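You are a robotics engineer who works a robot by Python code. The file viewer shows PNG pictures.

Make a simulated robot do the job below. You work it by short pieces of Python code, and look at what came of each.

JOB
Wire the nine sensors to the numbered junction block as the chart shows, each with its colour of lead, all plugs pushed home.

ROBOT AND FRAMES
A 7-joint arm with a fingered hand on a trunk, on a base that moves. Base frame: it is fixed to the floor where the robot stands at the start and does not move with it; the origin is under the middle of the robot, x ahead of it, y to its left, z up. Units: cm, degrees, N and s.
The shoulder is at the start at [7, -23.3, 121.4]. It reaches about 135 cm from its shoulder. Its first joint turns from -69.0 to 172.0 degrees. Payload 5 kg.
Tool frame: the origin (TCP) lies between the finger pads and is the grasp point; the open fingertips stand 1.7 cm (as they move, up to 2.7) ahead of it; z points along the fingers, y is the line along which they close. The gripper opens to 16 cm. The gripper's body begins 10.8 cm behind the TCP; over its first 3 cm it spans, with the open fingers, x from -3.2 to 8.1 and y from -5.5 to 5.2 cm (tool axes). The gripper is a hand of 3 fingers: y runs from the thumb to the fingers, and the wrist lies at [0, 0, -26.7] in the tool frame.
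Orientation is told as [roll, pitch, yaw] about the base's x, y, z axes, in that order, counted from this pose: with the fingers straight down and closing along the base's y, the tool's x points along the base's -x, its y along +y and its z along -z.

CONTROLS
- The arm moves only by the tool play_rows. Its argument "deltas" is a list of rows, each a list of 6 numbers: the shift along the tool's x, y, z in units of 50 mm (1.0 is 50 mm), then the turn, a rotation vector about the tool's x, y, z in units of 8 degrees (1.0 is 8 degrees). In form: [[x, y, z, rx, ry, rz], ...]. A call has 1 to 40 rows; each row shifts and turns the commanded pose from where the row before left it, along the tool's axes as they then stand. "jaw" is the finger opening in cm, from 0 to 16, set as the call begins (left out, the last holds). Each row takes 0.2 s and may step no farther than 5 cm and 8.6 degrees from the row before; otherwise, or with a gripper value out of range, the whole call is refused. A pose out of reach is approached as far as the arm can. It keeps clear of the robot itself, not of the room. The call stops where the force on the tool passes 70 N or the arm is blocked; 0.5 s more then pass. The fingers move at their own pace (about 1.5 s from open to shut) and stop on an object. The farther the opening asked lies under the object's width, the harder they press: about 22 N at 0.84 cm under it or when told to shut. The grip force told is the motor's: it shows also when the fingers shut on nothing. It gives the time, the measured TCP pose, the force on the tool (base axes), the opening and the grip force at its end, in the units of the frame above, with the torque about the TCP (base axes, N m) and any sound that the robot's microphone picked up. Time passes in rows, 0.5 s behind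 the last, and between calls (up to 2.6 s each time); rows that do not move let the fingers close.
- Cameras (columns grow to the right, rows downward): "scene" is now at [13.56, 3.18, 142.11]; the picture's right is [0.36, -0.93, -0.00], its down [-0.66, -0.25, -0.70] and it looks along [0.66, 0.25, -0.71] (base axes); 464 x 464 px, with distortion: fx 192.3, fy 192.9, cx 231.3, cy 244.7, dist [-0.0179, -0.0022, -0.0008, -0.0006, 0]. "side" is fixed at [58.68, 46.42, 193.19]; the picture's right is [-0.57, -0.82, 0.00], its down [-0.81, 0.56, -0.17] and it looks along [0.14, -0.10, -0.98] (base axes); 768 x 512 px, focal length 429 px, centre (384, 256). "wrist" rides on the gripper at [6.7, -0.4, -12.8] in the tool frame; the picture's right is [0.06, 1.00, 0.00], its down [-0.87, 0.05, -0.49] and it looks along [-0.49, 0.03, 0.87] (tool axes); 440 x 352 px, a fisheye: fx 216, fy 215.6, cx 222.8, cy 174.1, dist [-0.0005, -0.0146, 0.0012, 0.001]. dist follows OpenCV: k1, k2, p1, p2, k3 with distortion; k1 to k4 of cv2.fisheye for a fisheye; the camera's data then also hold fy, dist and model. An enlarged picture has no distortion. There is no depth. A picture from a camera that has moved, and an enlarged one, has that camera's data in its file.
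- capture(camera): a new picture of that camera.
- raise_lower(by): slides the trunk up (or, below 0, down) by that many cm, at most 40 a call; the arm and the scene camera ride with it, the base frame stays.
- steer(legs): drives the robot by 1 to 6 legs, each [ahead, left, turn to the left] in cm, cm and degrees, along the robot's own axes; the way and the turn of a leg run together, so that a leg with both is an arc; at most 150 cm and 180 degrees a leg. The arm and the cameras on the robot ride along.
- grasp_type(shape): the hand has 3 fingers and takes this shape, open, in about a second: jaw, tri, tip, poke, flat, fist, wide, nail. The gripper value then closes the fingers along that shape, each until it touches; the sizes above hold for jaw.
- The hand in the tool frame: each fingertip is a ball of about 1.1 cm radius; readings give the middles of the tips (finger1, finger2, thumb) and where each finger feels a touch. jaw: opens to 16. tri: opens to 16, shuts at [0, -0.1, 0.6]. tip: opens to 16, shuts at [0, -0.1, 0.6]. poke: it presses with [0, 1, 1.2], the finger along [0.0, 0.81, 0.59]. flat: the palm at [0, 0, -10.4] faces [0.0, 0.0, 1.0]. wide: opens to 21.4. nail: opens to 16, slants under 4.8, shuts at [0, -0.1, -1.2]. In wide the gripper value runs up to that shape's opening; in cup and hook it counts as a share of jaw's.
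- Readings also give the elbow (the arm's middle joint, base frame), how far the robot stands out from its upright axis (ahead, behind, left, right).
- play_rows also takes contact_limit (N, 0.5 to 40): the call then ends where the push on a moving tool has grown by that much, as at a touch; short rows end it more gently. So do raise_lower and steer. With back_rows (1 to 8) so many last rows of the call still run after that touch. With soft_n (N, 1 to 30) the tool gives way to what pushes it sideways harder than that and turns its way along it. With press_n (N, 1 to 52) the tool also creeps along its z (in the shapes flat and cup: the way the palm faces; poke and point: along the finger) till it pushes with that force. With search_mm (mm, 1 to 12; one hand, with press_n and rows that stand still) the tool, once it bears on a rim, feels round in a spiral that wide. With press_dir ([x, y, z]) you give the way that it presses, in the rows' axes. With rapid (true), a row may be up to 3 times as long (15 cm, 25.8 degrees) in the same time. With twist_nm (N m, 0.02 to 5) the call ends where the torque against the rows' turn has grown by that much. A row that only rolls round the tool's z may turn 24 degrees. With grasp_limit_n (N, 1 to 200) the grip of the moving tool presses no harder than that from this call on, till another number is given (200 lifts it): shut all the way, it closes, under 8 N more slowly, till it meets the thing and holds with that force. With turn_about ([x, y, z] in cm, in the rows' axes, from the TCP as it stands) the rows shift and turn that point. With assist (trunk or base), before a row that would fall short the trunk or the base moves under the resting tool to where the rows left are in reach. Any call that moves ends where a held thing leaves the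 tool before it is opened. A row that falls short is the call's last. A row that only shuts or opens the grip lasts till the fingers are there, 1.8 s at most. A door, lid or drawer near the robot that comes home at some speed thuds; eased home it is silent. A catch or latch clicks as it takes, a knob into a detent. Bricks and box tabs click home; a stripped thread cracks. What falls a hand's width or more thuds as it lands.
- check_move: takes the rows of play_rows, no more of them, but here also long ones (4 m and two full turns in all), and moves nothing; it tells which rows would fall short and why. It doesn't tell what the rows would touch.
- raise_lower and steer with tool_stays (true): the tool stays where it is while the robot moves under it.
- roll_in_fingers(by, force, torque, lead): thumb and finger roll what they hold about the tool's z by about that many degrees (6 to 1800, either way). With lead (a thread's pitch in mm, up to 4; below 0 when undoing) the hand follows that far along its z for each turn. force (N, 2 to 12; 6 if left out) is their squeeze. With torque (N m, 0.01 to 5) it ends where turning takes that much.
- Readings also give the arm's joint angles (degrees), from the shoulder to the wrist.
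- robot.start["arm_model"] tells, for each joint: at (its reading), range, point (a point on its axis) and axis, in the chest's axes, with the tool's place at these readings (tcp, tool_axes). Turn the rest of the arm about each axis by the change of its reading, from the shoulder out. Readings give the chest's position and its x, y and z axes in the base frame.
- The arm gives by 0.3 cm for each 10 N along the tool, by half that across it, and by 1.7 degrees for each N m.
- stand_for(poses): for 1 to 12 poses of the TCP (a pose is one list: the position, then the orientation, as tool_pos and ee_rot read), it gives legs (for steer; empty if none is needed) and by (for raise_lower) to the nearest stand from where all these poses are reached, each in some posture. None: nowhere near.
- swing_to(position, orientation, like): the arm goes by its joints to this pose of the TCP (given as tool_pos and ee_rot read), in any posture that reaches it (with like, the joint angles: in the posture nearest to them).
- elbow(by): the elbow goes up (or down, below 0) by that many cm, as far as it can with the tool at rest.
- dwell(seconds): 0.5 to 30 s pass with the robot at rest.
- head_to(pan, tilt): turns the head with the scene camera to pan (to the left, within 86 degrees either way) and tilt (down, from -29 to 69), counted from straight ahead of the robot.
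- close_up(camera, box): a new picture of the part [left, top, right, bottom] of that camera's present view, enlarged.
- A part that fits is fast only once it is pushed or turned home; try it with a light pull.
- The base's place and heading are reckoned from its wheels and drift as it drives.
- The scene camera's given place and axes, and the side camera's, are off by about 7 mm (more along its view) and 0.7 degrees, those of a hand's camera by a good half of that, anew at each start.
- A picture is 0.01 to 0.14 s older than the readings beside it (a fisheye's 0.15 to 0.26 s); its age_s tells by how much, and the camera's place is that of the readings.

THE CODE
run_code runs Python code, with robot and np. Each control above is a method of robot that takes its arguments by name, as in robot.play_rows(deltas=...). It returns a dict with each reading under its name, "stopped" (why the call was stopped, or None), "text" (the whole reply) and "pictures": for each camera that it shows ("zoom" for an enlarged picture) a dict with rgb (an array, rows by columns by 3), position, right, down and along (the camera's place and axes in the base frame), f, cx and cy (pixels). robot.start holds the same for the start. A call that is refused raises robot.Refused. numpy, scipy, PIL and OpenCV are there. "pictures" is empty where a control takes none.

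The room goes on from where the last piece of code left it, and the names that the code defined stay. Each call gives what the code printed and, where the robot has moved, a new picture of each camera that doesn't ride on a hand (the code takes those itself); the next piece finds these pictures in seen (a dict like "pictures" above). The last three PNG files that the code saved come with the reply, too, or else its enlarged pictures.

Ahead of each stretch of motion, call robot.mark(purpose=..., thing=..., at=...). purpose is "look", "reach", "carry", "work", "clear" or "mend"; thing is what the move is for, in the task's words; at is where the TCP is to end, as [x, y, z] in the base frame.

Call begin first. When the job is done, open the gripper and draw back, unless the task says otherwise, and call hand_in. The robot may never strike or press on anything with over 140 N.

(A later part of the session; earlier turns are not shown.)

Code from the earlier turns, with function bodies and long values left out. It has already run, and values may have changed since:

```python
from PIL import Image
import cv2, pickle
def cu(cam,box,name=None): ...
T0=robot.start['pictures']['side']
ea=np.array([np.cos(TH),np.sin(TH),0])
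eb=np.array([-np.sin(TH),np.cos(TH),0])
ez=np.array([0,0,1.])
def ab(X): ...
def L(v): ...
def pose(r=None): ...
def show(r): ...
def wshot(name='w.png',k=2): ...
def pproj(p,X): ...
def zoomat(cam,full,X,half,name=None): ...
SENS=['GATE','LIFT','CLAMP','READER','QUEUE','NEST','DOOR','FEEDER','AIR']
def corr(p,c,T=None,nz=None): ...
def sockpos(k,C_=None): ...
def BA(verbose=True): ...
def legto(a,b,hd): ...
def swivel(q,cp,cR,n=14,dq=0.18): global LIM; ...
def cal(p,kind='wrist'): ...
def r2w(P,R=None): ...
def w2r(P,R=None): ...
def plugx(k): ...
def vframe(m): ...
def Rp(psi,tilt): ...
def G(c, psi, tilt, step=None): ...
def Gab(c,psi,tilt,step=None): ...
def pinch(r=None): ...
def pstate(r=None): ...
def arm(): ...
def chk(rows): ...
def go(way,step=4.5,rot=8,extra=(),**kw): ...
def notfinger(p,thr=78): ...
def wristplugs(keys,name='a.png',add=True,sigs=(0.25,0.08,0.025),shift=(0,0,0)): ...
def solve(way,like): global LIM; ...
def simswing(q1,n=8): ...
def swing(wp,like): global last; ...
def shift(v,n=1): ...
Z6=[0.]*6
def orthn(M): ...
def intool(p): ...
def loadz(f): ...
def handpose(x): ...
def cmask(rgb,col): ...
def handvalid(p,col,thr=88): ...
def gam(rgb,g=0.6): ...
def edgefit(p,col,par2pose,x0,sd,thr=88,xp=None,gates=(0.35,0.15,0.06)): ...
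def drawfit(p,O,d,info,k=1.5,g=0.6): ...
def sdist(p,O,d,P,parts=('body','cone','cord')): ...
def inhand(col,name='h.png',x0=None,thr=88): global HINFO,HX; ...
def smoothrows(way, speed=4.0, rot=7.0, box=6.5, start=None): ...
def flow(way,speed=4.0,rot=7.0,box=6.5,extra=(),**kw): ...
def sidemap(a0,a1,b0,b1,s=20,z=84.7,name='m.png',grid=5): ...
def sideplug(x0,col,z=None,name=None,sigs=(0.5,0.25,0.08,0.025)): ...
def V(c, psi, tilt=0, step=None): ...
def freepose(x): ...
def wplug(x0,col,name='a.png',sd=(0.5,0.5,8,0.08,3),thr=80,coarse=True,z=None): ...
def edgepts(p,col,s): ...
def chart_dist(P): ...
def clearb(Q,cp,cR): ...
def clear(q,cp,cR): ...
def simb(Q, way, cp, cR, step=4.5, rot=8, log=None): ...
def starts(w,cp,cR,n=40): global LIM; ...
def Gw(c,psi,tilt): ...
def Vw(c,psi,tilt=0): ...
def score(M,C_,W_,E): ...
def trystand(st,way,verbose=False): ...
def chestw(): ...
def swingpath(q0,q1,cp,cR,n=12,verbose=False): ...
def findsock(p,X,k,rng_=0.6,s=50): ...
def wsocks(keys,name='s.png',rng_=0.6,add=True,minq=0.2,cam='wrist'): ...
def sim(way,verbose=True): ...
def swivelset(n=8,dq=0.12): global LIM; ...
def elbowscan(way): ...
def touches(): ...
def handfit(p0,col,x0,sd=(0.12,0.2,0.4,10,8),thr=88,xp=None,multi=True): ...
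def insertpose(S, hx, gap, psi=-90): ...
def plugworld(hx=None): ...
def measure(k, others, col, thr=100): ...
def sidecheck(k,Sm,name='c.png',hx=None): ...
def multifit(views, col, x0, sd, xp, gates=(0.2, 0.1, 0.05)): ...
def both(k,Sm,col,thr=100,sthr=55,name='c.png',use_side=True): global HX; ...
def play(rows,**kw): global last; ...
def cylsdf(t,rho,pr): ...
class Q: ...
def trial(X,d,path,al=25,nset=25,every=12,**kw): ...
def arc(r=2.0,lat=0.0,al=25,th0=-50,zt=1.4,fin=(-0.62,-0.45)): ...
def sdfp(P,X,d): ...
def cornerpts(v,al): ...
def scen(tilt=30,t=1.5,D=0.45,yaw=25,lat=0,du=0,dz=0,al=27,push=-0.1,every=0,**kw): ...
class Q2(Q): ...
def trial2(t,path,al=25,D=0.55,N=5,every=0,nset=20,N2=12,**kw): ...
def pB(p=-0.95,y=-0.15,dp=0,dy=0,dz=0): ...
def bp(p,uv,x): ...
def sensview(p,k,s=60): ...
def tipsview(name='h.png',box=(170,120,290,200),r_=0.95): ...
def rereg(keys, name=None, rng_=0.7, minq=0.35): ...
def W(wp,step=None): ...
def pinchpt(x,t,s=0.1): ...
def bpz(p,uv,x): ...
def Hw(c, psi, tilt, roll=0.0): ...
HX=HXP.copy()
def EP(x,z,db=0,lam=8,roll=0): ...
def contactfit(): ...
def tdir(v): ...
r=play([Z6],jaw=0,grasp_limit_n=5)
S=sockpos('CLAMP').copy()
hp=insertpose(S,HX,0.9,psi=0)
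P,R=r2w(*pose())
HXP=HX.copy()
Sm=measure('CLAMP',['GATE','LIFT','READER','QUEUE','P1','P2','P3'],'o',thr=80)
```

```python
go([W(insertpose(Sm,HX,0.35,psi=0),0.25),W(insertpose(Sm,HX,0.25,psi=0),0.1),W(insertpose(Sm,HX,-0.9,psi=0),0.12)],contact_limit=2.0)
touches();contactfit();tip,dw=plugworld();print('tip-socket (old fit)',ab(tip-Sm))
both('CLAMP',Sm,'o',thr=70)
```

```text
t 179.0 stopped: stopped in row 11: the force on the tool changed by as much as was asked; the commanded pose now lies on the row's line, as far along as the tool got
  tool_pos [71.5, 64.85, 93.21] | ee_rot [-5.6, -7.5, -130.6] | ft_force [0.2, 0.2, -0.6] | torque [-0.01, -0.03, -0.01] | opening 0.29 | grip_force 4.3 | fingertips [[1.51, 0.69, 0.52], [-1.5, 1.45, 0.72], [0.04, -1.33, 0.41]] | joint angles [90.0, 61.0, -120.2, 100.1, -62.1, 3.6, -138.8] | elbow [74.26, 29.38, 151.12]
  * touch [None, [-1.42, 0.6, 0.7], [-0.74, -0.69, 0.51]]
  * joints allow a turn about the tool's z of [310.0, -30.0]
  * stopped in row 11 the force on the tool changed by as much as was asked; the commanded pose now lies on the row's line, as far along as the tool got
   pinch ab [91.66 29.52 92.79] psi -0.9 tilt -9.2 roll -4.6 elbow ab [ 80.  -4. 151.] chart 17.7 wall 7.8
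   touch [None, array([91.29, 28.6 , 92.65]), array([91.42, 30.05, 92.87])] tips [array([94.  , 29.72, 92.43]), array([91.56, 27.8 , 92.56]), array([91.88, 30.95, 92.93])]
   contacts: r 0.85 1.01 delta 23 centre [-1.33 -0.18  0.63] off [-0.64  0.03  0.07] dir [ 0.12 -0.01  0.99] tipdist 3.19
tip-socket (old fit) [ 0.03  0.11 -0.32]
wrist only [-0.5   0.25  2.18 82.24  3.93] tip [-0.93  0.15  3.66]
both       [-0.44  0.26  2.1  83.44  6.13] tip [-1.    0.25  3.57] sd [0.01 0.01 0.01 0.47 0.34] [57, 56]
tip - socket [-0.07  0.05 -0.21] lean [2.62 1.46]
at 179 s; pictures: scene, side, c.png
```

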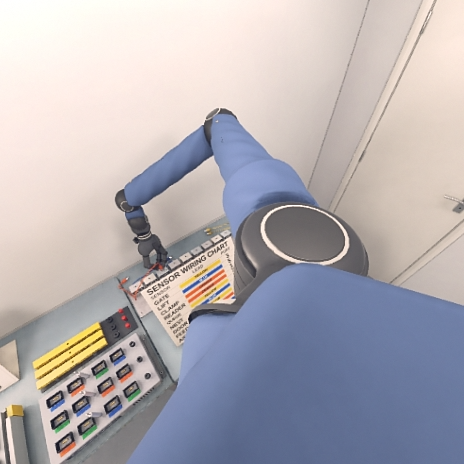

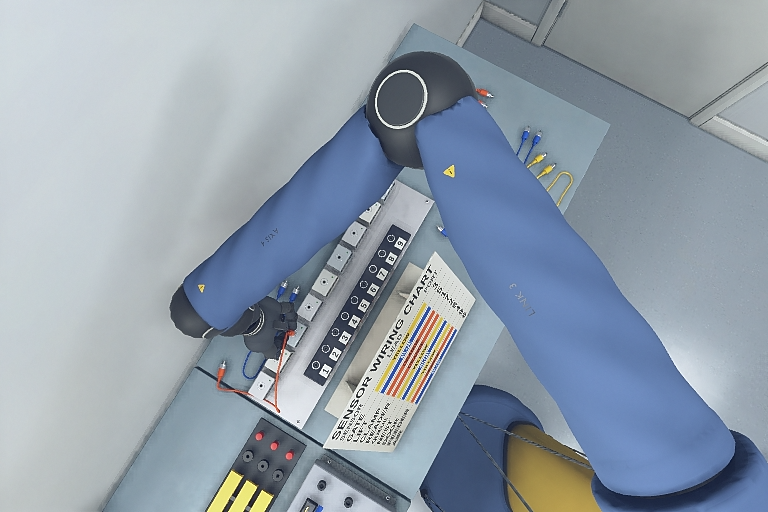

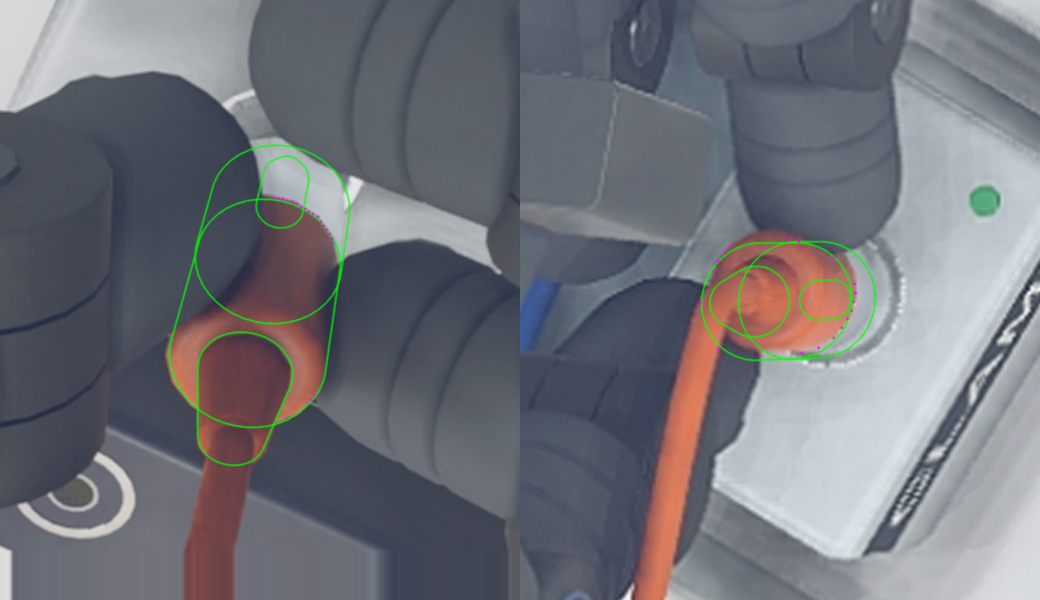

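```python
robot.mark(purpose='work',thing='push the orange plug home in CLAMP',at=L(pose()[0]-0.7*ez))
P0=pose()[0].copy()
r=play([Z6]+shift(-0.9*ez,6),jaw=0,grasp_limit_n=14,contact_limit=9);print(r['text']);print(pstate(),'down',P0[2]-pose()[0][2]);touches();contactfit()
both('CLAMP',Sm,'o',thr=70)
```

```text
time: 180.9
tool_pos: [71.48, 64.93, 93.06]
ee_rot: [-5.5, -7.6, -130.6]
ft_force: [-0.9, -0.8, 2.1]
torque: [-0.04, 0.01, 0.02]
opening: 0.19
grip_force: 13.8
shape: tip
fingertips: [[1.53, 0.18, 0.32], [-1.5, 1.45, 0.72], [0.01, -1.07, 0.46]]
touch: [-, [-1.3, 0.62, 0.7], [-0.53, -0.54, 0.41]]
joint angles: [89.5, 60.7, -120.1, 99.6, -62.0, 3.7, -138.9]
elbow: [74.47, 29.39, 151.05]
joints allow a turn about the tool's z of: [310.0, -30.0]
trunk travel left (down, up): [-91.9, 2.1]
robot x, y, heading: [-4.75, 42.78, 52.3]
stands out: [75.0, 28.0, 28.0, 81.1]
chest position: [-3.68, 43.15, 152.84]
chest axes: [[0.6096, 0.7927, -0.0038], [-0.7927, 0.6096, 0.0056], [0.0067, -0.0004, 1.0]]
head pan, tilt: [-67.9, 47.9]
stopped in row 7: the force on the tool changed by as much as was asked; the commanded pose now lies on the row's line, as far along as the tool got
pinch ab [91.67 29.6  92.64] psi -0.8 tilt -9.2 roll -4.5 down 0.14999999999999147
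   touch [None, array([91.42, 28.71, 92.48]), array([91.7 , 30.08, 92.78])] tips [array([93.86, 30.27, 92.52]), array([91.57, 27.88, 92.41]), array([91.96, 30.78, 92.71])]
   contacts: r 0.85 0.76 delta 16 centre [-1.09 -0.06  0.52] off [-0.42 -0.09 -0.06] dir [-0.15 -0.06  0.99] tipdist 2.95
wrist only [-0.45  0.36  2.09 82.72  1.45] tip [-0.92  0.13  3.57]
both       [-0.4   0.36  2.05 86.3   3.96] tip [-1.09  0.2   3.52] sd [0.01 0.01 0.01 0.34 0.41] [70, 34]
tip - socket [-0.15  0.14 -0.28] lean [ 5.49 -0.61]
at 181 s; pictures: scene, side, c.png
```

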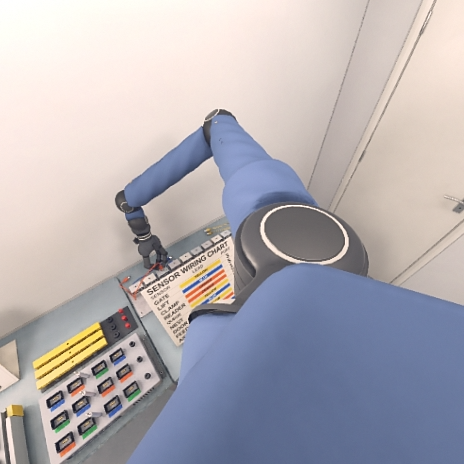

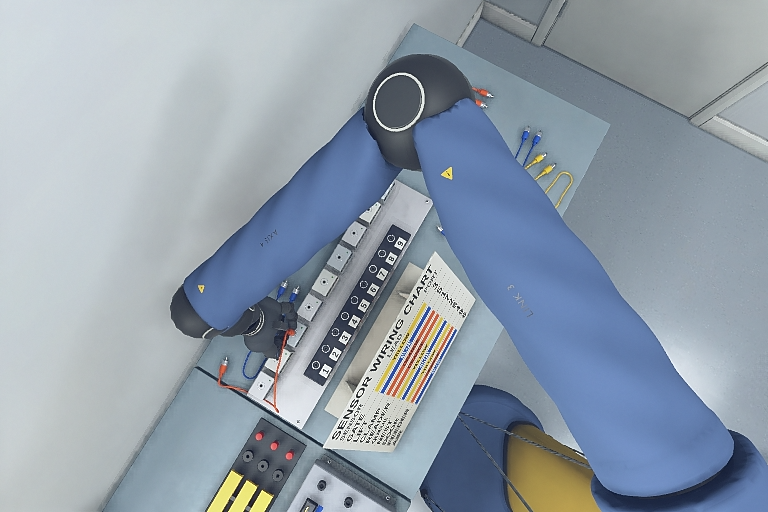

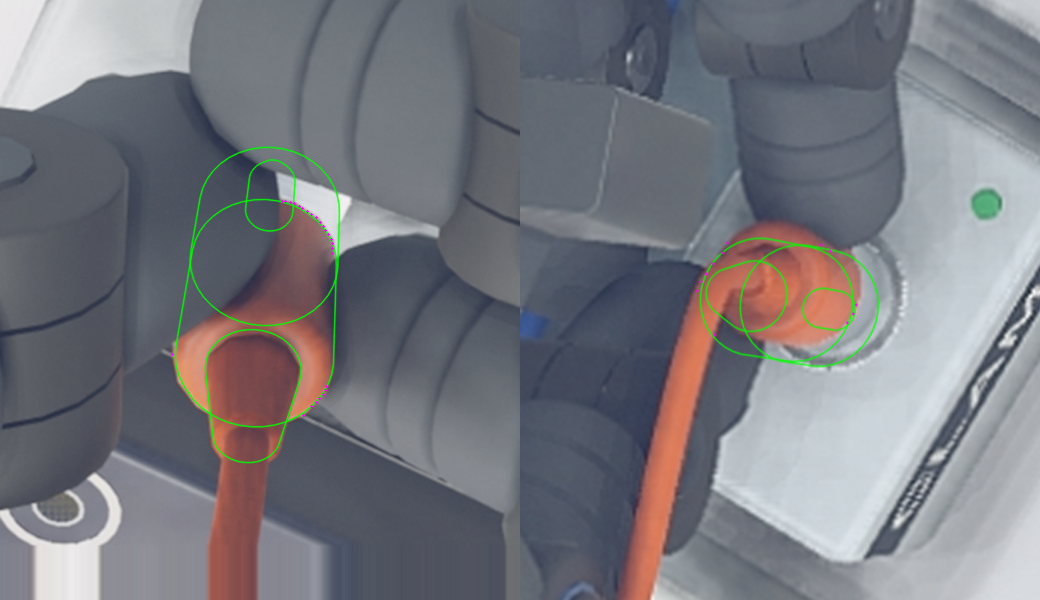

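```python
def peek(k,name='c.png'):
    S=sockpos(k);ims=[]
    for cam,half in (('side',22),('scene',14)):
        full=cal(T0,'side') if cam=='side' else cal(robot.capture(camera='scene')['pictures']['scene'],'scene')
        p=cal(zoomat(cam,full,S+1.0*ez,42 if cam=='side' else 38),cam);u,v=pproj(p,S+1.2*ez);s=p['f']/((S-p['position'])@p['along']);kk=110/s
        M=np.array([[kk,0,330-kk*u],[0,kk,330-kk*v]]);im=cv2.warpAffine(p['rgb'],M,(660,660),flags=cv2.INTER_CUBIC);im=(255*(im/255.)**0.8).astype(np.uint8)
        for h,r_,c in ((0,0.94,(0,255,0)),(3.0,0.725,(0,255,255))):
            for a in np.linspace(0,6.283,40):
                q=M@np.r_[pproj(p,S+h*ez+r_*(np.cos(a)*ea+np.sin(a)*eb)),1];cv2.circle(im,(int(q[0]),int(q[1])),1,c,-1)
        for d_,c in ((ea,(255,0,0)),(eb,(0,0,255))):
            q=(M[:,:2]@(pproj(p,S+0.5*d_)-pproj(p,S)));cv2.line(im,(70,590),(int(70+q[0]),int(590+q[1])),c,2)
        ims.append(im)
    Image.fromarray(np.hstack(ims)).save(name)
peek('CLAMP')
```

```text
at 184 s; pictures: c.png
```

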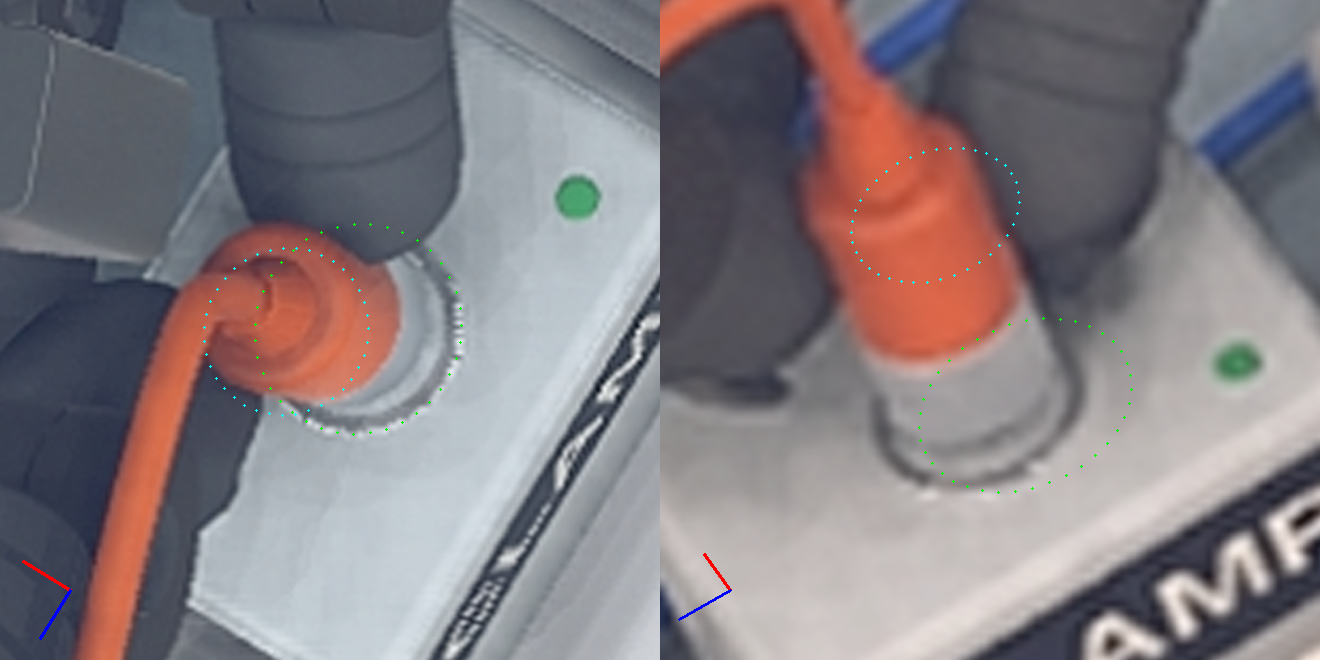

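```python
P0=pose()[0].copy()
r=play(shift(-0.08*ea+0.17*eb,1)+shift(-1.0*ez,6),jaw=0,grasp_limit_n=22,contact_limit=16);print(r['text']);print(pstate(),'down',P0[2]-pose()[0][2]);touches();contactfit()
peek('CLAMP')
```

```text
time: 188.2
tool_pos: [71.53, 65.07, 92.27]
ee_rot: [-5.5, -7.6, -130.6]
ft_force: [1.6, -2.4, 12.1]
torque: [-0.15, 0.06, 0.02]
opening: 0.13
grip_force: 22.0
shape: tip
fingertips: [[1.48, 0.1, 0.3], [-1.5, 1.45, 0.72], [-0.02, -0.99, 0.26]]
touch: [-, [-1.27, 0.61, 0.74], [-0.41, -0.42, 0.37]]
joint angles: [88.9, 60.3, -120.1, 99.1, -61.7, 3.6, -139.1]
elbow: [73.89, 30.05, 150.51]
joints allow a turn about the tool's z of: [310.0, -30.0]
trunk travel left (down, up): [-91.9, 2.1]
robot x, y, heading: [-4.75, 42.78, 52.3]
stands out: [75.1, 28.0, 28.0, 80.8]
chest position: [-3.97, 43.05, 152.89]
chest axes: [[0.6097, 0.7926, -0.003], [-0.7926, 0.6097, 0.0051], [0.0059, -0.0008, 1.0]]
head pan, tilt: [-67.9, 47.9]
heard: snap
pinch ab [91.78 29.7  91.85] psi -0.8 tilt -9.2 roll -4.5 down 0.7900000000000063
   touch [None, array([91.54, 28.84, 91.65]), array([91.96, 30.12, 92.  ])] tips [array([93.89, 30.43, 91.77]), array([91.68, 27.98, 91.62]), array([92.1 , 30.8 , 92.11])]
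   contacts: r 0.87 0.70 delta 11 centre [-0.95  0.04  0.62] off [-0.25 -0.09  0.14] dir [0.46 0.15 0.87] tipdist 2.89
at 188 s; pictures: scene, side, c.png
```

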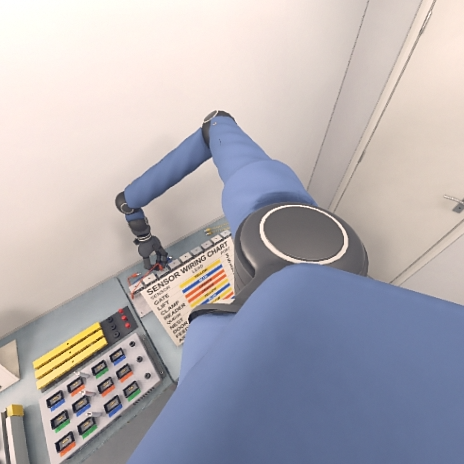

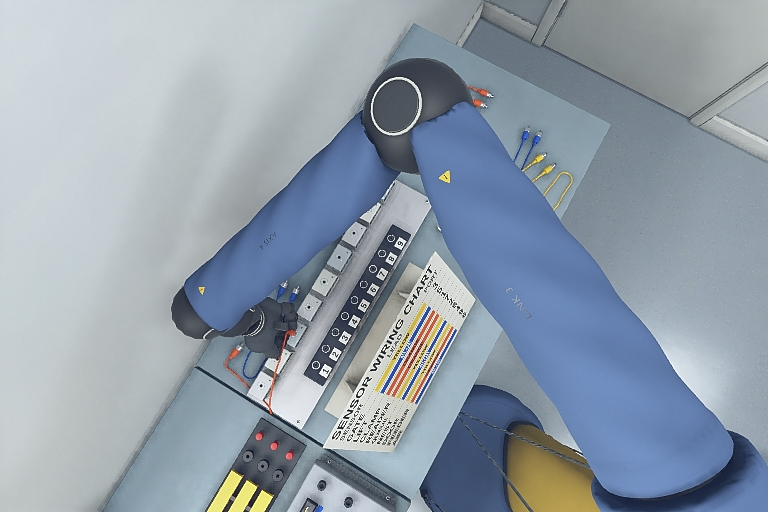

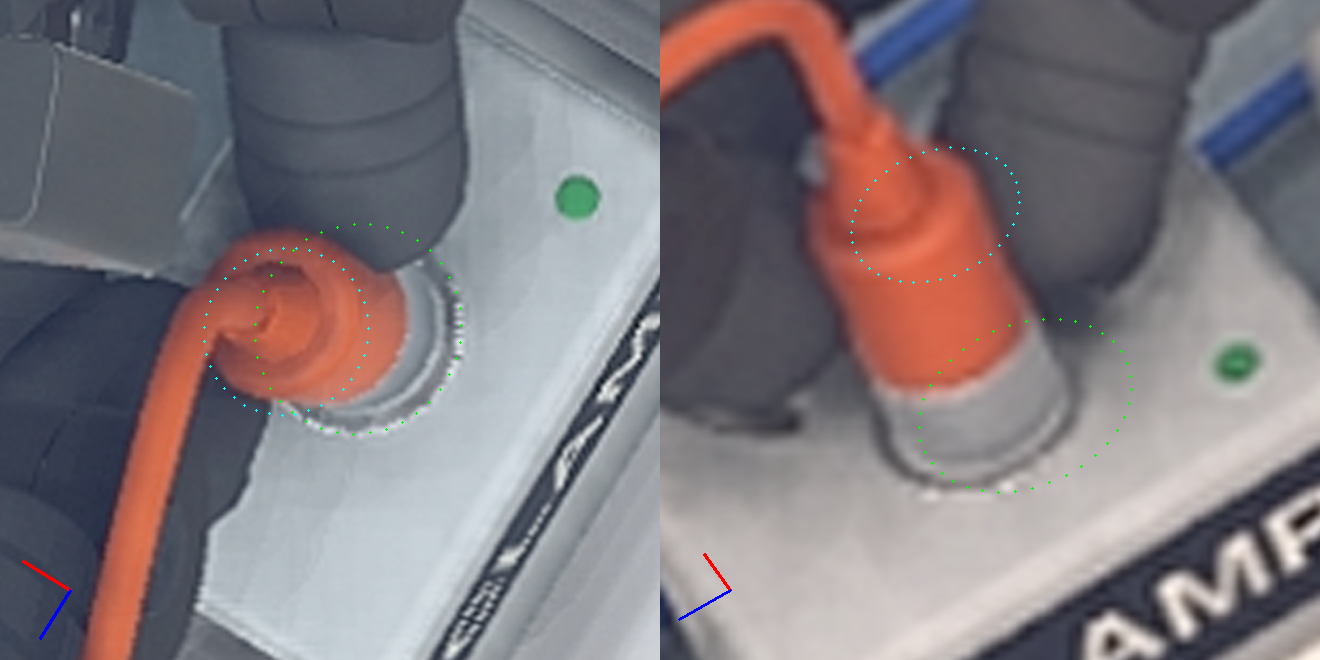

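```python
robot.mark(purpose='work',thing='light pull on the orange plug in CLAMP',at=L(pose()[0]+0.5*ez))
P0=pose()[0].copy()
r=play(shift(0.55*ez,2)+[Z6,Z6]);print(r['text']);print('up',pose()[0][2]-P0[2])
peek('CLAMP');sidemap(70,112,0,90,10,85,'s0.png')
```

```text
time: 189.4
tool_pos: [71.41, 64.85, 92.5]
ee_rot: [-5.5, -7.5, -130.7]
ft_force: [0.1, -1.4, 0.0]
mean force: [-0.18, -1.33, 0.91]
torque: [-0.06, -0.01, -0.01]
opening: 0.07
grip_force: 21.9
shape: tip
fingertips: [[1.48, 0.1, 0.3], [-1.5, 1.45, 0.72], [-0.02, -0.99, 0.26]]
touch: [-, [-1.28, 0.67, 0.69], [-0.25, -0.49, 0.37]]
joint angles: [89.0, 60.6, -120.0, 99.6, -61.8, 3.3, -138.9]
elbow: [73.94, 29.76, 150.26]
joints allow a turn about the tool's z of: [310.0, -30.0]
trunk travel left (down, up): [-91.9, 2.1]
robot x, y, heading: [-4.74, 42.78, 52.3]
stands out: [74.9, 28.0, 28.0, 81.0]
chest position: [-3.72, 43.1, 152.77]
chest axes: [[0.6096, 0.7927, -0.0038], [-0.7927, 0.6096, 0.0057], [0.0068, -0.0004, 1.0]]
head pan, tilt: [-67.9, 47.9]
up 0.23000000000000398
at 189 s; pictures: scene, side, c.png, s0.png
```

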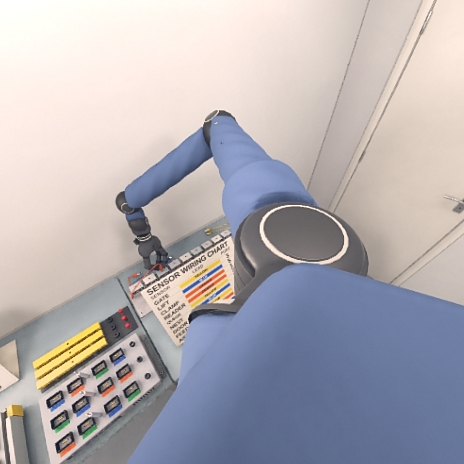

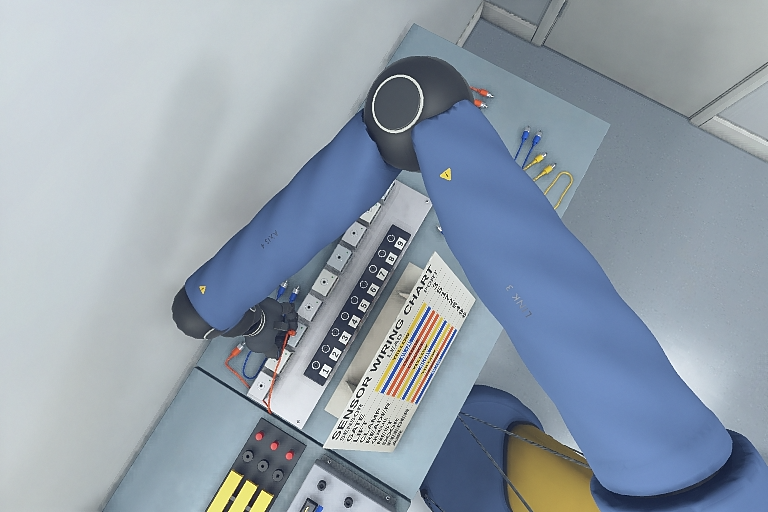

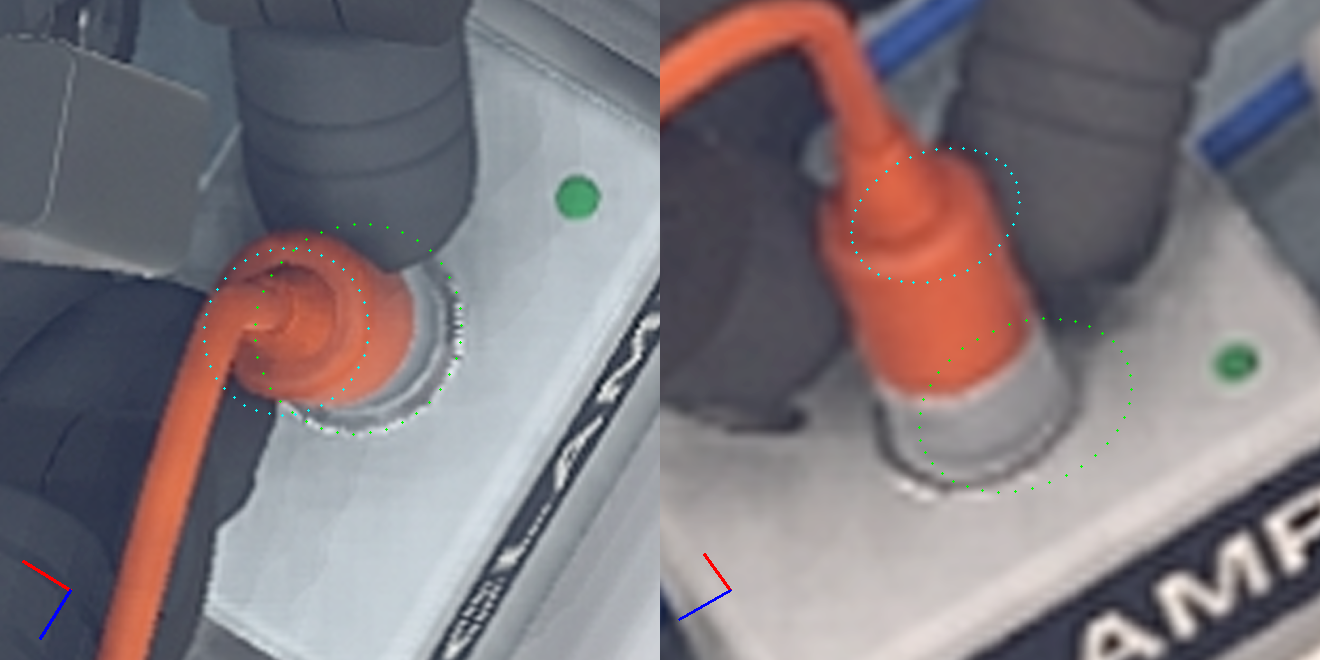

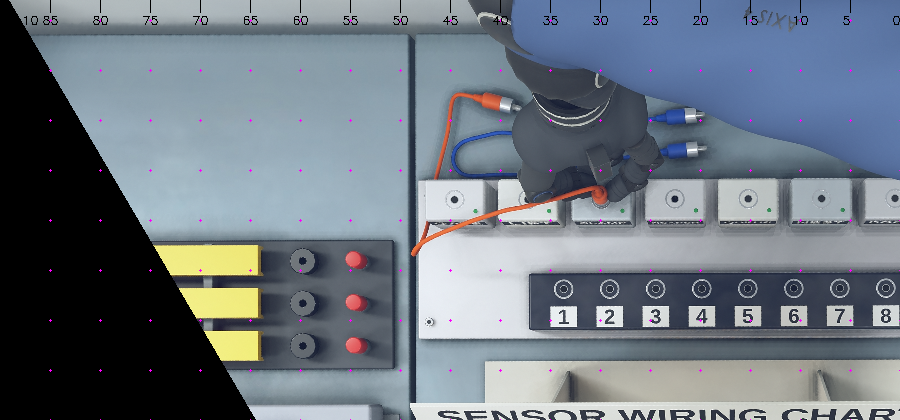

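```python
r=play(shift(0.25*ez,1)+[Z6,Z6]);print(r['mean force'],r.get('heard'),pstate())
xY=sideplug([101.4,38.6,-105],'o');print(xY)
cY=pinchpt(xY,1.3,0.08)
c=ab(pinch()[0])
way=[Hw(c+[3.5,0,0.8],0,-9,4),Hw((98,33,96),-35,0,4),Hw((*cY,93),xY[2],7,5),Hw((*cY,85.4),xY[2],7,5),Hw((100,43,91),-60,0,3),Hw((94.7,43.3,92.2),0,-8),Hw((94.3,43.3,89.5),0,-8),Hw((94.6,43.3,95),0,-8),Hw((86,36,95),0,-8),Hw((83.4,33.3,89.5),0,-8)]
sim(way)
```

```text
[0.34, -1.66, -4.31] None pinch ab [91.58 29.52 92.18] psi -0.9 tilt -9.2 roll -4.5
side fit [ 101.4    38.79 -103.84] 3.2
[ 101.4    38.79 -103.84]
    [96. 30. 93.] [  90.   59. -120.   95.  -63.    6. -142.] m 21 chart 21.1 wall 4.7
    [99. 33. 97.] [  90.   59. -115.   99.  -64.   -5. -103.] m 20 chart 21.1 wall 5.0
    [102.  39.  94.] [  83.   47. -109.   87.  -73.   -7.  -32.] m 11 chart 21.5 wall 2.8
    [102.  39.  86.] [  78.   44. -110.   82.  -67.   -8.  -34.] m 14 chart 24.4 wall 2.6
    [101.  42.  92.] [  85.   48. -114.   90.  -62.   -4.  -75.] m 17 chart 23.3 wall 3.0
    [95. 44. 93.] [  90.   44. -122.   91.  -63.    6. -130.] m 21 chart 20.7 wall 4.5
    [95. 44. 90.] [  88.   43. -122.   90.  -62.    5. -130.] m 22 chart 20.7 wall 6.1
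    [95. 44. 95.] [  92.   44. -121.   93.  -65.    7. -129.] m 19 chart 20.2 wall 6.0
    [87. 36. 95.] [  93.   54. -123.  107.  -65.    0. -126.] m 19 chart 11.6 wall 8.5
    [84. 34. 90.] [  89.   55. -125.  108.  -60.   -4. -127.] m 21 chart 9.8 wall 14.5
at 190 s; pictures: scene, side, 477_zoom.png
```

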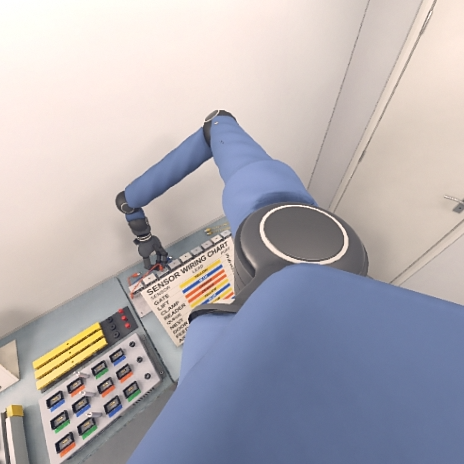

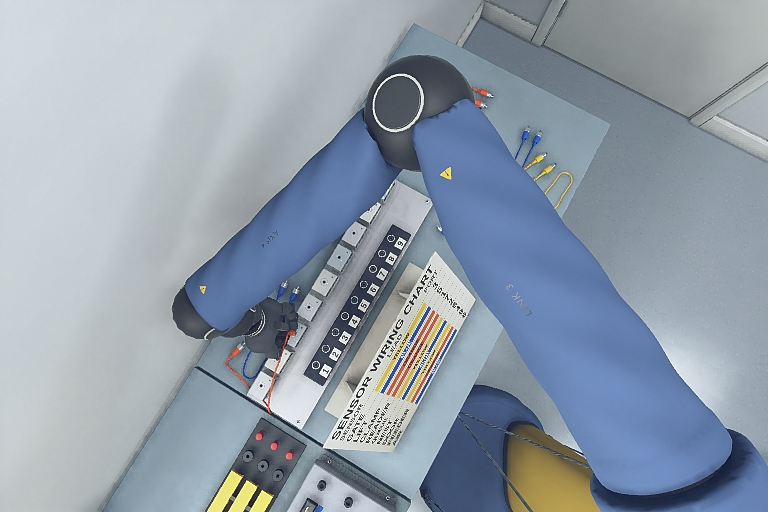

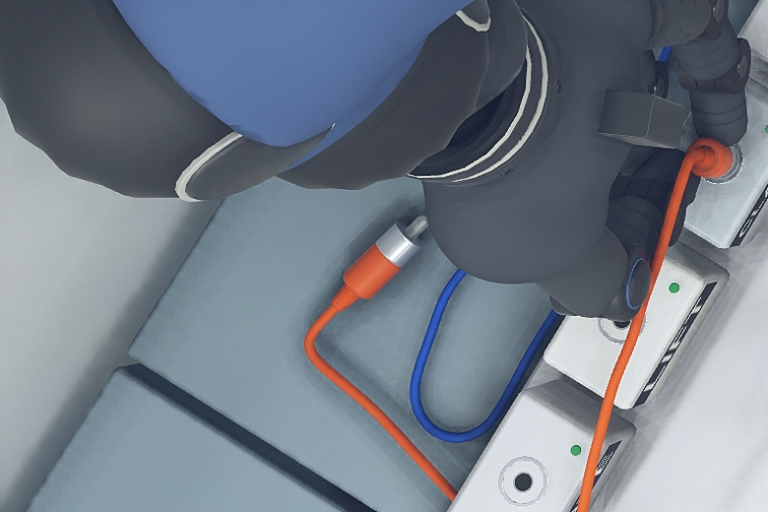

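```python
def handpts(o=2.1):
    ch=[[((0,-(1.2+o/2),0.5),1.1),((0,-(2.25+0.48*o),-1.25),1.25),((0,-(5.6+0.22*o),-4.74),1.5),((0,-4.1,-9.75),1.6)]]
    for x in (1.5,-1.5): ch.append([((x,1.05+o/2,0.6),0.97),((x,3.0+0.45*o,-0.9),1.15),((x,5.3+0.22*o,-4.6),1.35),((x,3.5,-10.3),1.4)])
    out=[]
    for c_ in ch:
        for (p,r1),(q,r2) in zip(c_[:-1],c_[1:]):
            for s in np.linspace(0,1,7): out.append(np.r_[np.array(p)*(1-s)+np.array(q)*s,r1*(1-s)+r2*s])
    out+=[np.r_[0,y,-13.5,3.4] for y in (-2.3,0,2.3)]+[np.r_[6.7,-0.4,-13.3,1.7],np.r_[4.5,-0.4,-14.5,1.7],np.r_[0,0,-18,3.7],np.r_[0,0,-22,3.8],np.r_[0,0,-26.7,4.5]]
    return np.array(out)
DONE=['CLAMP']
def handclear(wp,o=2.1,skip=()):
    H=handpts(o);X=wp[0]+H[:,:3]@wp[1].T;A=np.c_[X@ea,X@eb,X[:,2]];res={}
    def box(c,h): q=np.abs(A-c)-h;return (np.linalg.norm(np.maximum(q,0),axis=1)+np.minimum(q.max(1),0)-H[:,3]).min()
    res['sens']=min(box(ab(sockpos(k))-[0,0,3],np.array([2,2.8,3.])) for k in SENS);res['block']=box(np.array([81.7,15.2,85.7]),np.array([2.8,21.2,1.7]))
    res['wall']=(111.3-A[:,0]-H[:,3]).min();res['table']=(A[7:,2]-H[7:,3]-83.95).min();m=(99,'')
    for k in DONE:
        if k in skip: continue
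        S=ab(sockpos(k));d=min((np.linalg.norm(A-(S+[0,0,h]),axis=1)-H[:,3]-r_).min() for h,r_ in ((0.7,.73),(1.5,.73),(2.4,.73),(3.5,.4),(4.5,.2),(5.5,.2)));m=min(m,(d,k))
    return ' '.join('%s %.1f'%kv for kv in res.items())+' plug %.1f %s'%m
print(handclear(Hw((*cY,85.4),xY[2],7,4)))
robot.mark(purpose='clear',thing='orange plug in CLAMP',at=L(W(Hw(c+[3.5,0,0.8],0,-9,4))[0]))
r=play([Z6],jaw=2.1,grasp_limit_n=5)
robot.mark(purpose='reach',thing='other plug of the orange lead',at=L(W(Hw((*cY,85.4),xY[2],7,4))[0]))
flow([W(Hw(c+[3.8,0,0.8],0,-7,4),1.5),W(Hw((99.5,33,94.5),-40,0,4),2.5),W(Hw((*cY,92),xY[2],7,4),2.5),W(Hw((*cY,88.6),xY[2],7,4),1.5)],rot=8,box=3)
rereg(['GATE','LIFT','READER','QUEUE','NEST','P1','P2','P3'],name='s.png')
xY=wplug([*xY[:3],84.7,0],'o',thr=60,sd=(0.5,0.5,8,0.05,2),name='a.png');wshot('w0.png')
```

```text
sens 1.5 block 11.2 wall 2.0 table 0.4 plug 7.7 CLAMP
rows 22
t 197.4 stopped: None
  tool_pos [76.09, 77.81, 89.59] | ee_rot [1.9, 7.0, 125.5] | ft_force [0.3, 0.0, 0.1] | torque [0.01, 0.01, 0.02] | opening 2.07 | grip_force 0.0 | fingertips [[1.55, 2.17, 0.61], [-1.48, 2.09, 0.67], [-0.01, -2.15, 0.46]] | joint angles [80.6, 45.8, -108.8, 84.0, -70.7, -6.7, -33.9] | elbow [72.74, 44.05, 144.69]
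  * joints allow a turn about the tool's z of [210.0, -150.0]
   pinch ab [102.01  40.21  88.97] psi -103.5 tilt 7.2 roll -3.9 elbow ab [ 85.  10. 145.] chart 25.0 wall 2.0
   GATE off [ 0.75 -0.73] q 0.02
   LIFT off [-0.01 -0.08] q 0.62
   READER off [ 0.01 -0.09] q 0.57
   P1 off [-0.02 -0.1 ] q 0.77
   P2 off [-0.01 -0.11] q 0.74
   P3 off [-0.01 -0.13] q 0.62
rereg [-0.09  0.08 -0.15  0.01] px 1.8 T [-0.3   1.21  0.04]
wrist fit [ 101.39   38.62 -104.47   85.12    2.26] n 225 rms 0.008 sd [0.01 0.02 0.22 0.07 0.93]
at 197 s; pictures: scene, side, s.png, a.png, w0.png
```

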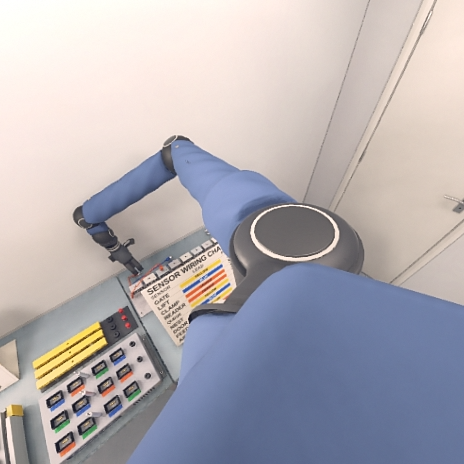

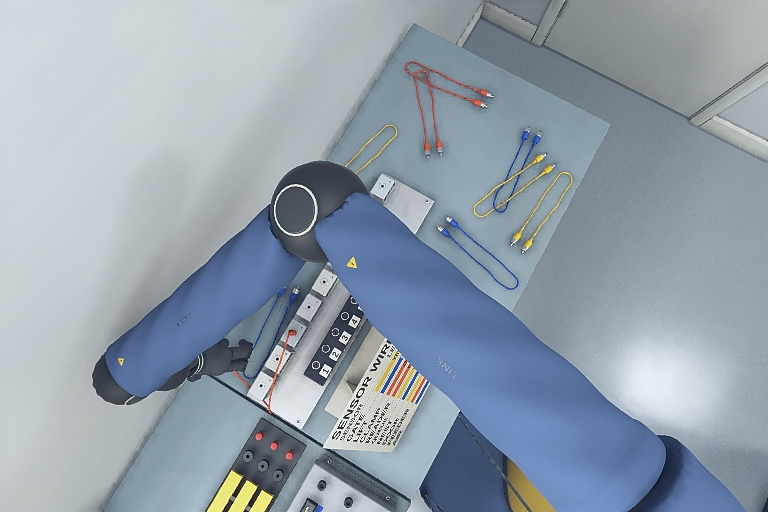

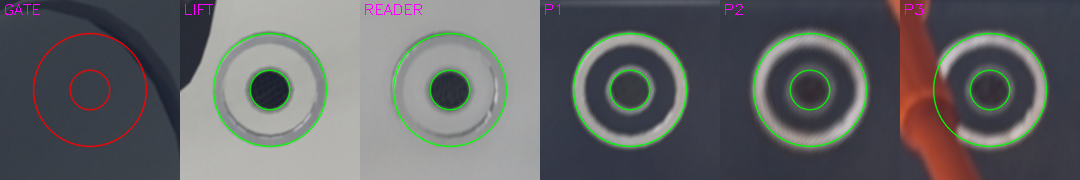

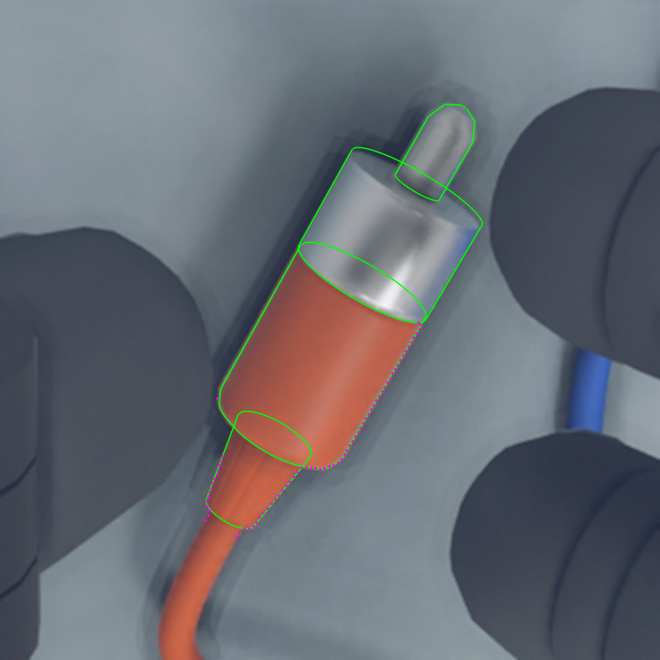

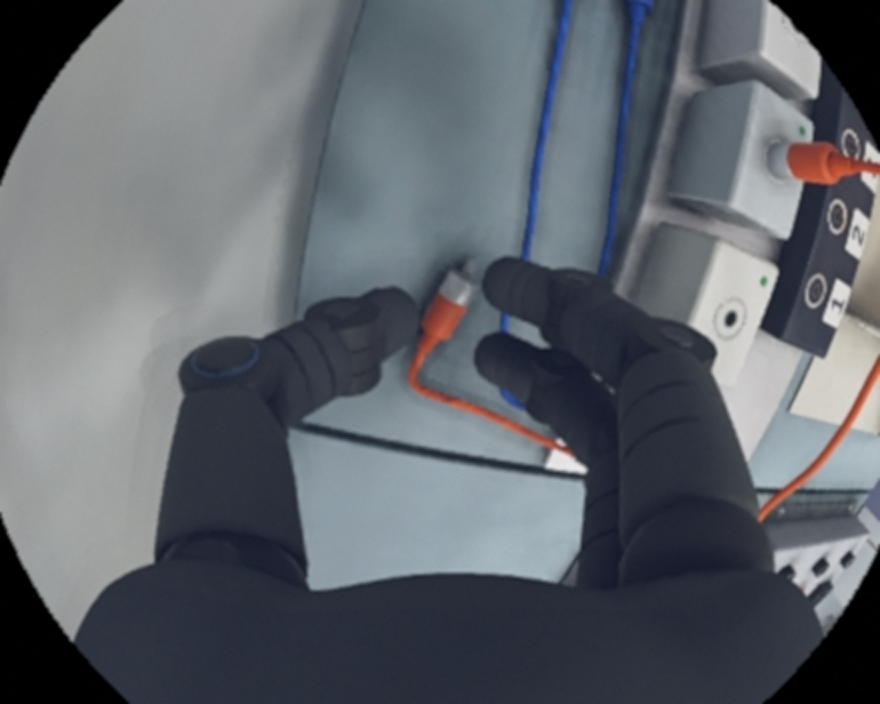

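```python
ZS=83.95
def fitflat(x,col,z=84.68,name='a.png'): return wplug([x[0],x[1],x[2],z,0],col,thr=60,sd=(0.5,0.5,8,0.003,0.3),name=name)
def pick(x,col,t=1.35,tau=7,roll=4,zs=ZS,N=5,lift=0.8):
    c=pinchpt(x,t,0.08)
    go([W(Hw((*c,zs+2.15),x[2],tau,roll),1.4),W(Hw((*c,zs+1.0),x[2],tau,roll),0.2)],contact_limit=2.0);touches()
    r=play([Z6],jaw=0,grasp_limit_n=N);print('shut',r['opening'],r['grip_force'],r['fingertips'],r['ft_force'])
    r=play(shift(lift*ez,2));print('lifted',r['opening'],r['grip_force'],r['fingertips'],r['ft_force'],pstate());touches();contactfit()
    global HXP,HX
    HXP=np.array([-0.7,0.2,t,tau+2.,0.]);inhand(col,'h.png',x0=HXP,thr=80)
xY=fitflat(xY,'o')
pick(xY,'o')
```

```text
wrist fit [ 101.35   38.75 -104.92   84.68   -0.23] n 219 rms 0.013 sd [0.01 0.01 0.15 0.   0.38]
t 200.1 stopped: stopped in row 8: the force on the tool changed by as much as was asked; the commanded pose now lies on the row's line, as far along as the tool got
  tool_pos [75.95, 77.39, 85.97] | ee_rot [1.9, 6.6, 123.9] | ft_force [-0.2, -0.7, 0.8] | torque [0.03, 0.01, -0.02] | opening 2.13 | grip_force 0.0 | fingertips [[1.55, 2.17, 0.61], [-1.48, 2.09, 0.67], [-0.01, -2.15, 0.46]] | joint angles [77.8, 45.3, -108.6, 82.1, -68.3, -7.4, -33.7] | elbow [72.24, 44.16, 142.79]
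  * touch [None, [-2.14, 1.88, 1.98], None]
  * joints allow a turn about the tool's z of [210.0, -150.0]
  * stopped in row 8 the force on the tool changed by as much as was asked; the commanded pose now lies on the row's line, as far along as the tool got
   pinch ab [101.74  39.95  85.36] psi -105.3 tilt 6.8 roll -3.7 elbow ab [ 84.  11. 143.] chart 24.7 wall 2.2
   touch [None, array([99.55, 40.86, 83.82]), None] tips [array([99.85, 37.36, 85.61]), array([99.46, 40.34, 85.2 ]), array([103.88,  39.56,  85.44])]
shut 0.5 4.0 [[1.46, 1.03, 0.53], [-1.47, 1.21, 0.74], [0.0, -1.47, 0.58]] [0.2, -0.1, 1.4]
lifted 0.48 4.8 [[1.51, 0.94, 0.58], [-1.49, 1.18, 0.67], [0.05, -1.55, 0.4]] [0.3, 0.2, -0.1] pinch ab [101.85  40.11  86.28] psi -105.4 tilt 6.8 roll -3.8
   touch [array([101.26,  38.28,  85.41]), array([101.27,  40.41,  85.78]), array([102.48,  39.82,  85.85])] tips [array([101.17,  37.75,  86.52]), array([100.47,  40.65,  86.09]), array([103.41,  39.58,  86.45])]
   contacts: r 0.89 1.13 delta 26 centre [-0.8  -0.17  1.31] off [-0.07  0.08  0.77] dir [0.9  0.42 0.08] tipdist 3.15
in hand [-0.52  0.    1.2  33.74 -4.91] n 118 rms 0.029 sd [0.17 0.04 0.02 1.59 0.6 ] tip [0.7  0.27 2.12]
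at 202 s; pictures: scene, side, a.png, h.png
```

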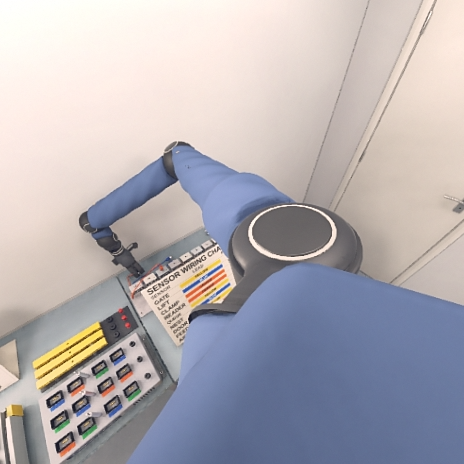

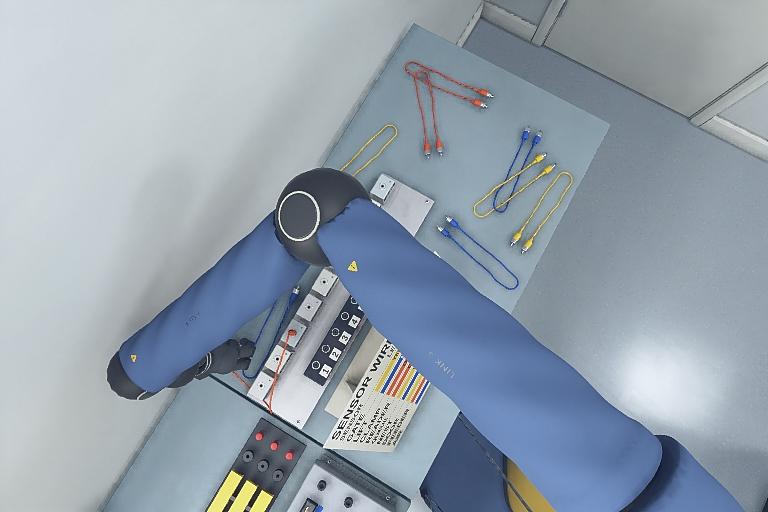

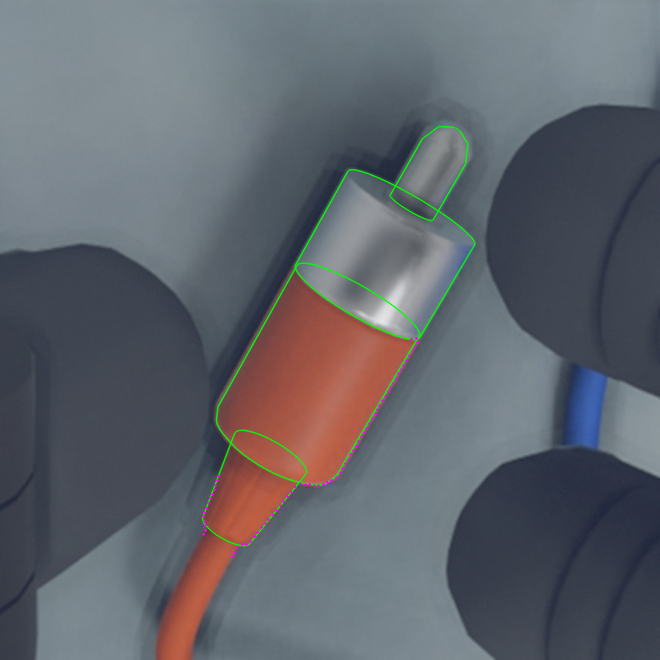

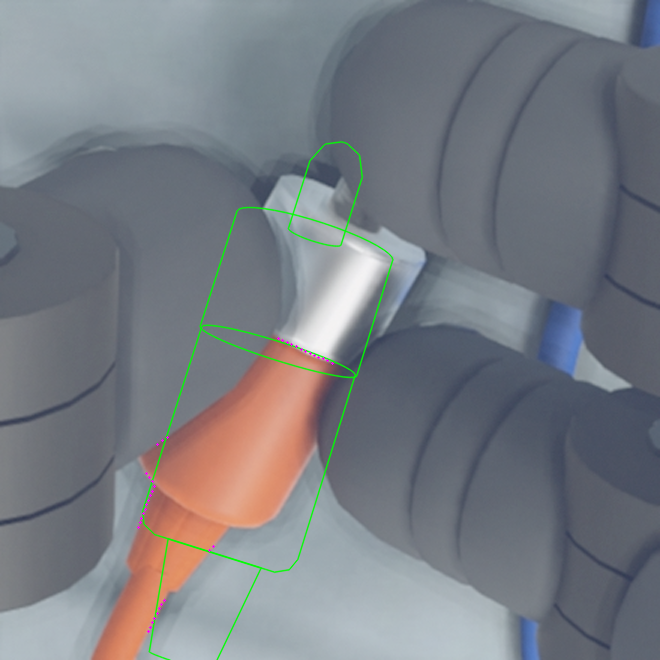

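```python
def edgepose(k,side,x,z,d=0.,lam=8,roll=0,zt=89.93):
    # pinch x outside the face of sensor k whose outward direction is `side`, z over its top, d along the face
    half=2.0 if side%180==0 else 2.8;S=ab(sockpos(k));u=np.array([np.cos(np.radians(side)),np.sin(np.radians(side))]);w=np.array([-u[1],u[0]])
    return Hw((*(S[:2]+(half+x)*u+d*w),zt+z),side,-lam,roll)
robot.mark(purpose='carry',thing='orange plug to the edge of GATE, to swing it upright',at=L(W(edgepose('GATE',0,1.5,2.3))[0]))
c=ab(pinch()[0])
flow([W(Hw((101.5,40.5,90.5),-98,6,3),2.0),W(Hw((99,42,92.6),-50,0,2),2.0),W(edgepose('GATE',0,1.5,2.3),1.5)],rot=8,box=3)
touches();contactfit()
rereg(['GATE','LIFT','READER','P1','P2','P3'],name='s.png');print(pstate());wshot('w0.png')
```

```text
rows 18
t 206.3 stopped: None
  tool_pos [68.26, 78.4, 92.61] | ee_rot [-0.6, -8.3, -130.2] | ft_force [0.5, -0.2, 0.0] | torque [0.0, -0.03, -0.03] | opening 0.48 | grip_force 5.1 | fingertips [[1.46, 1.05, 0.62], [-1.49, 1.18, 0.67], [-0.03, -1.42, 0.32]] | joint angles [89.9, 44.9, -119.8, 92.5, -65.1, 5.1, -130.2] | elbow [73.1, 44.91, 150.44]
  * touch [[0.93, 0.73, 1.54], [-1.15, 0.37, 1.02], [-0.41, -0.67, 1.06]]
  * joints allow a turn about the tool's z of [310.0, -50.0]
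   pinch ab [94.45 43.2  92.19] psi 0.1 tilt -7.8 roll 0.2 elbow ab [ 85.  11. 150.] chart 20.2 wall 6.1
   touch [array([96.15, 43.09, 90.94]), array([94.2 , 42.58, 91.76]), array([94.43, 43.83, 91.63])] tips [array([96.89, 43.06, 91.77]), array([94.29, 41.72, 92.15]), array([94.56, 44.7 , 92.31])]
   contacts: r 0.95 1.12 delta 32 centre [-0.77 -0.22  1.42] off [-0.05 -0.04  0.92] dir [0.91 0.41 0.06] tipdist 3.00
   GATE off [-0.75  0.17] q 0.10
   LIFT off [-0.53  0.75] q 0.12
   READER off [ 0.07 -0.47] q 0.01
   P1 off [0.13 0.01] q 0.55
   P2 off [0.12 0.02] q 0.74
   P3 off [ 0.45 -0.24] q 0.02
rereg [-0.1  -0.05  0.01 -0.  ] px 0.2 T [-0.4   1.16  0.05]
pinch ab [94.33 43.2  92.19] psi 0.1 tilt -7.8 roll 0.2
at 206 s; pictures: scene, side, s.png, w0.png
```

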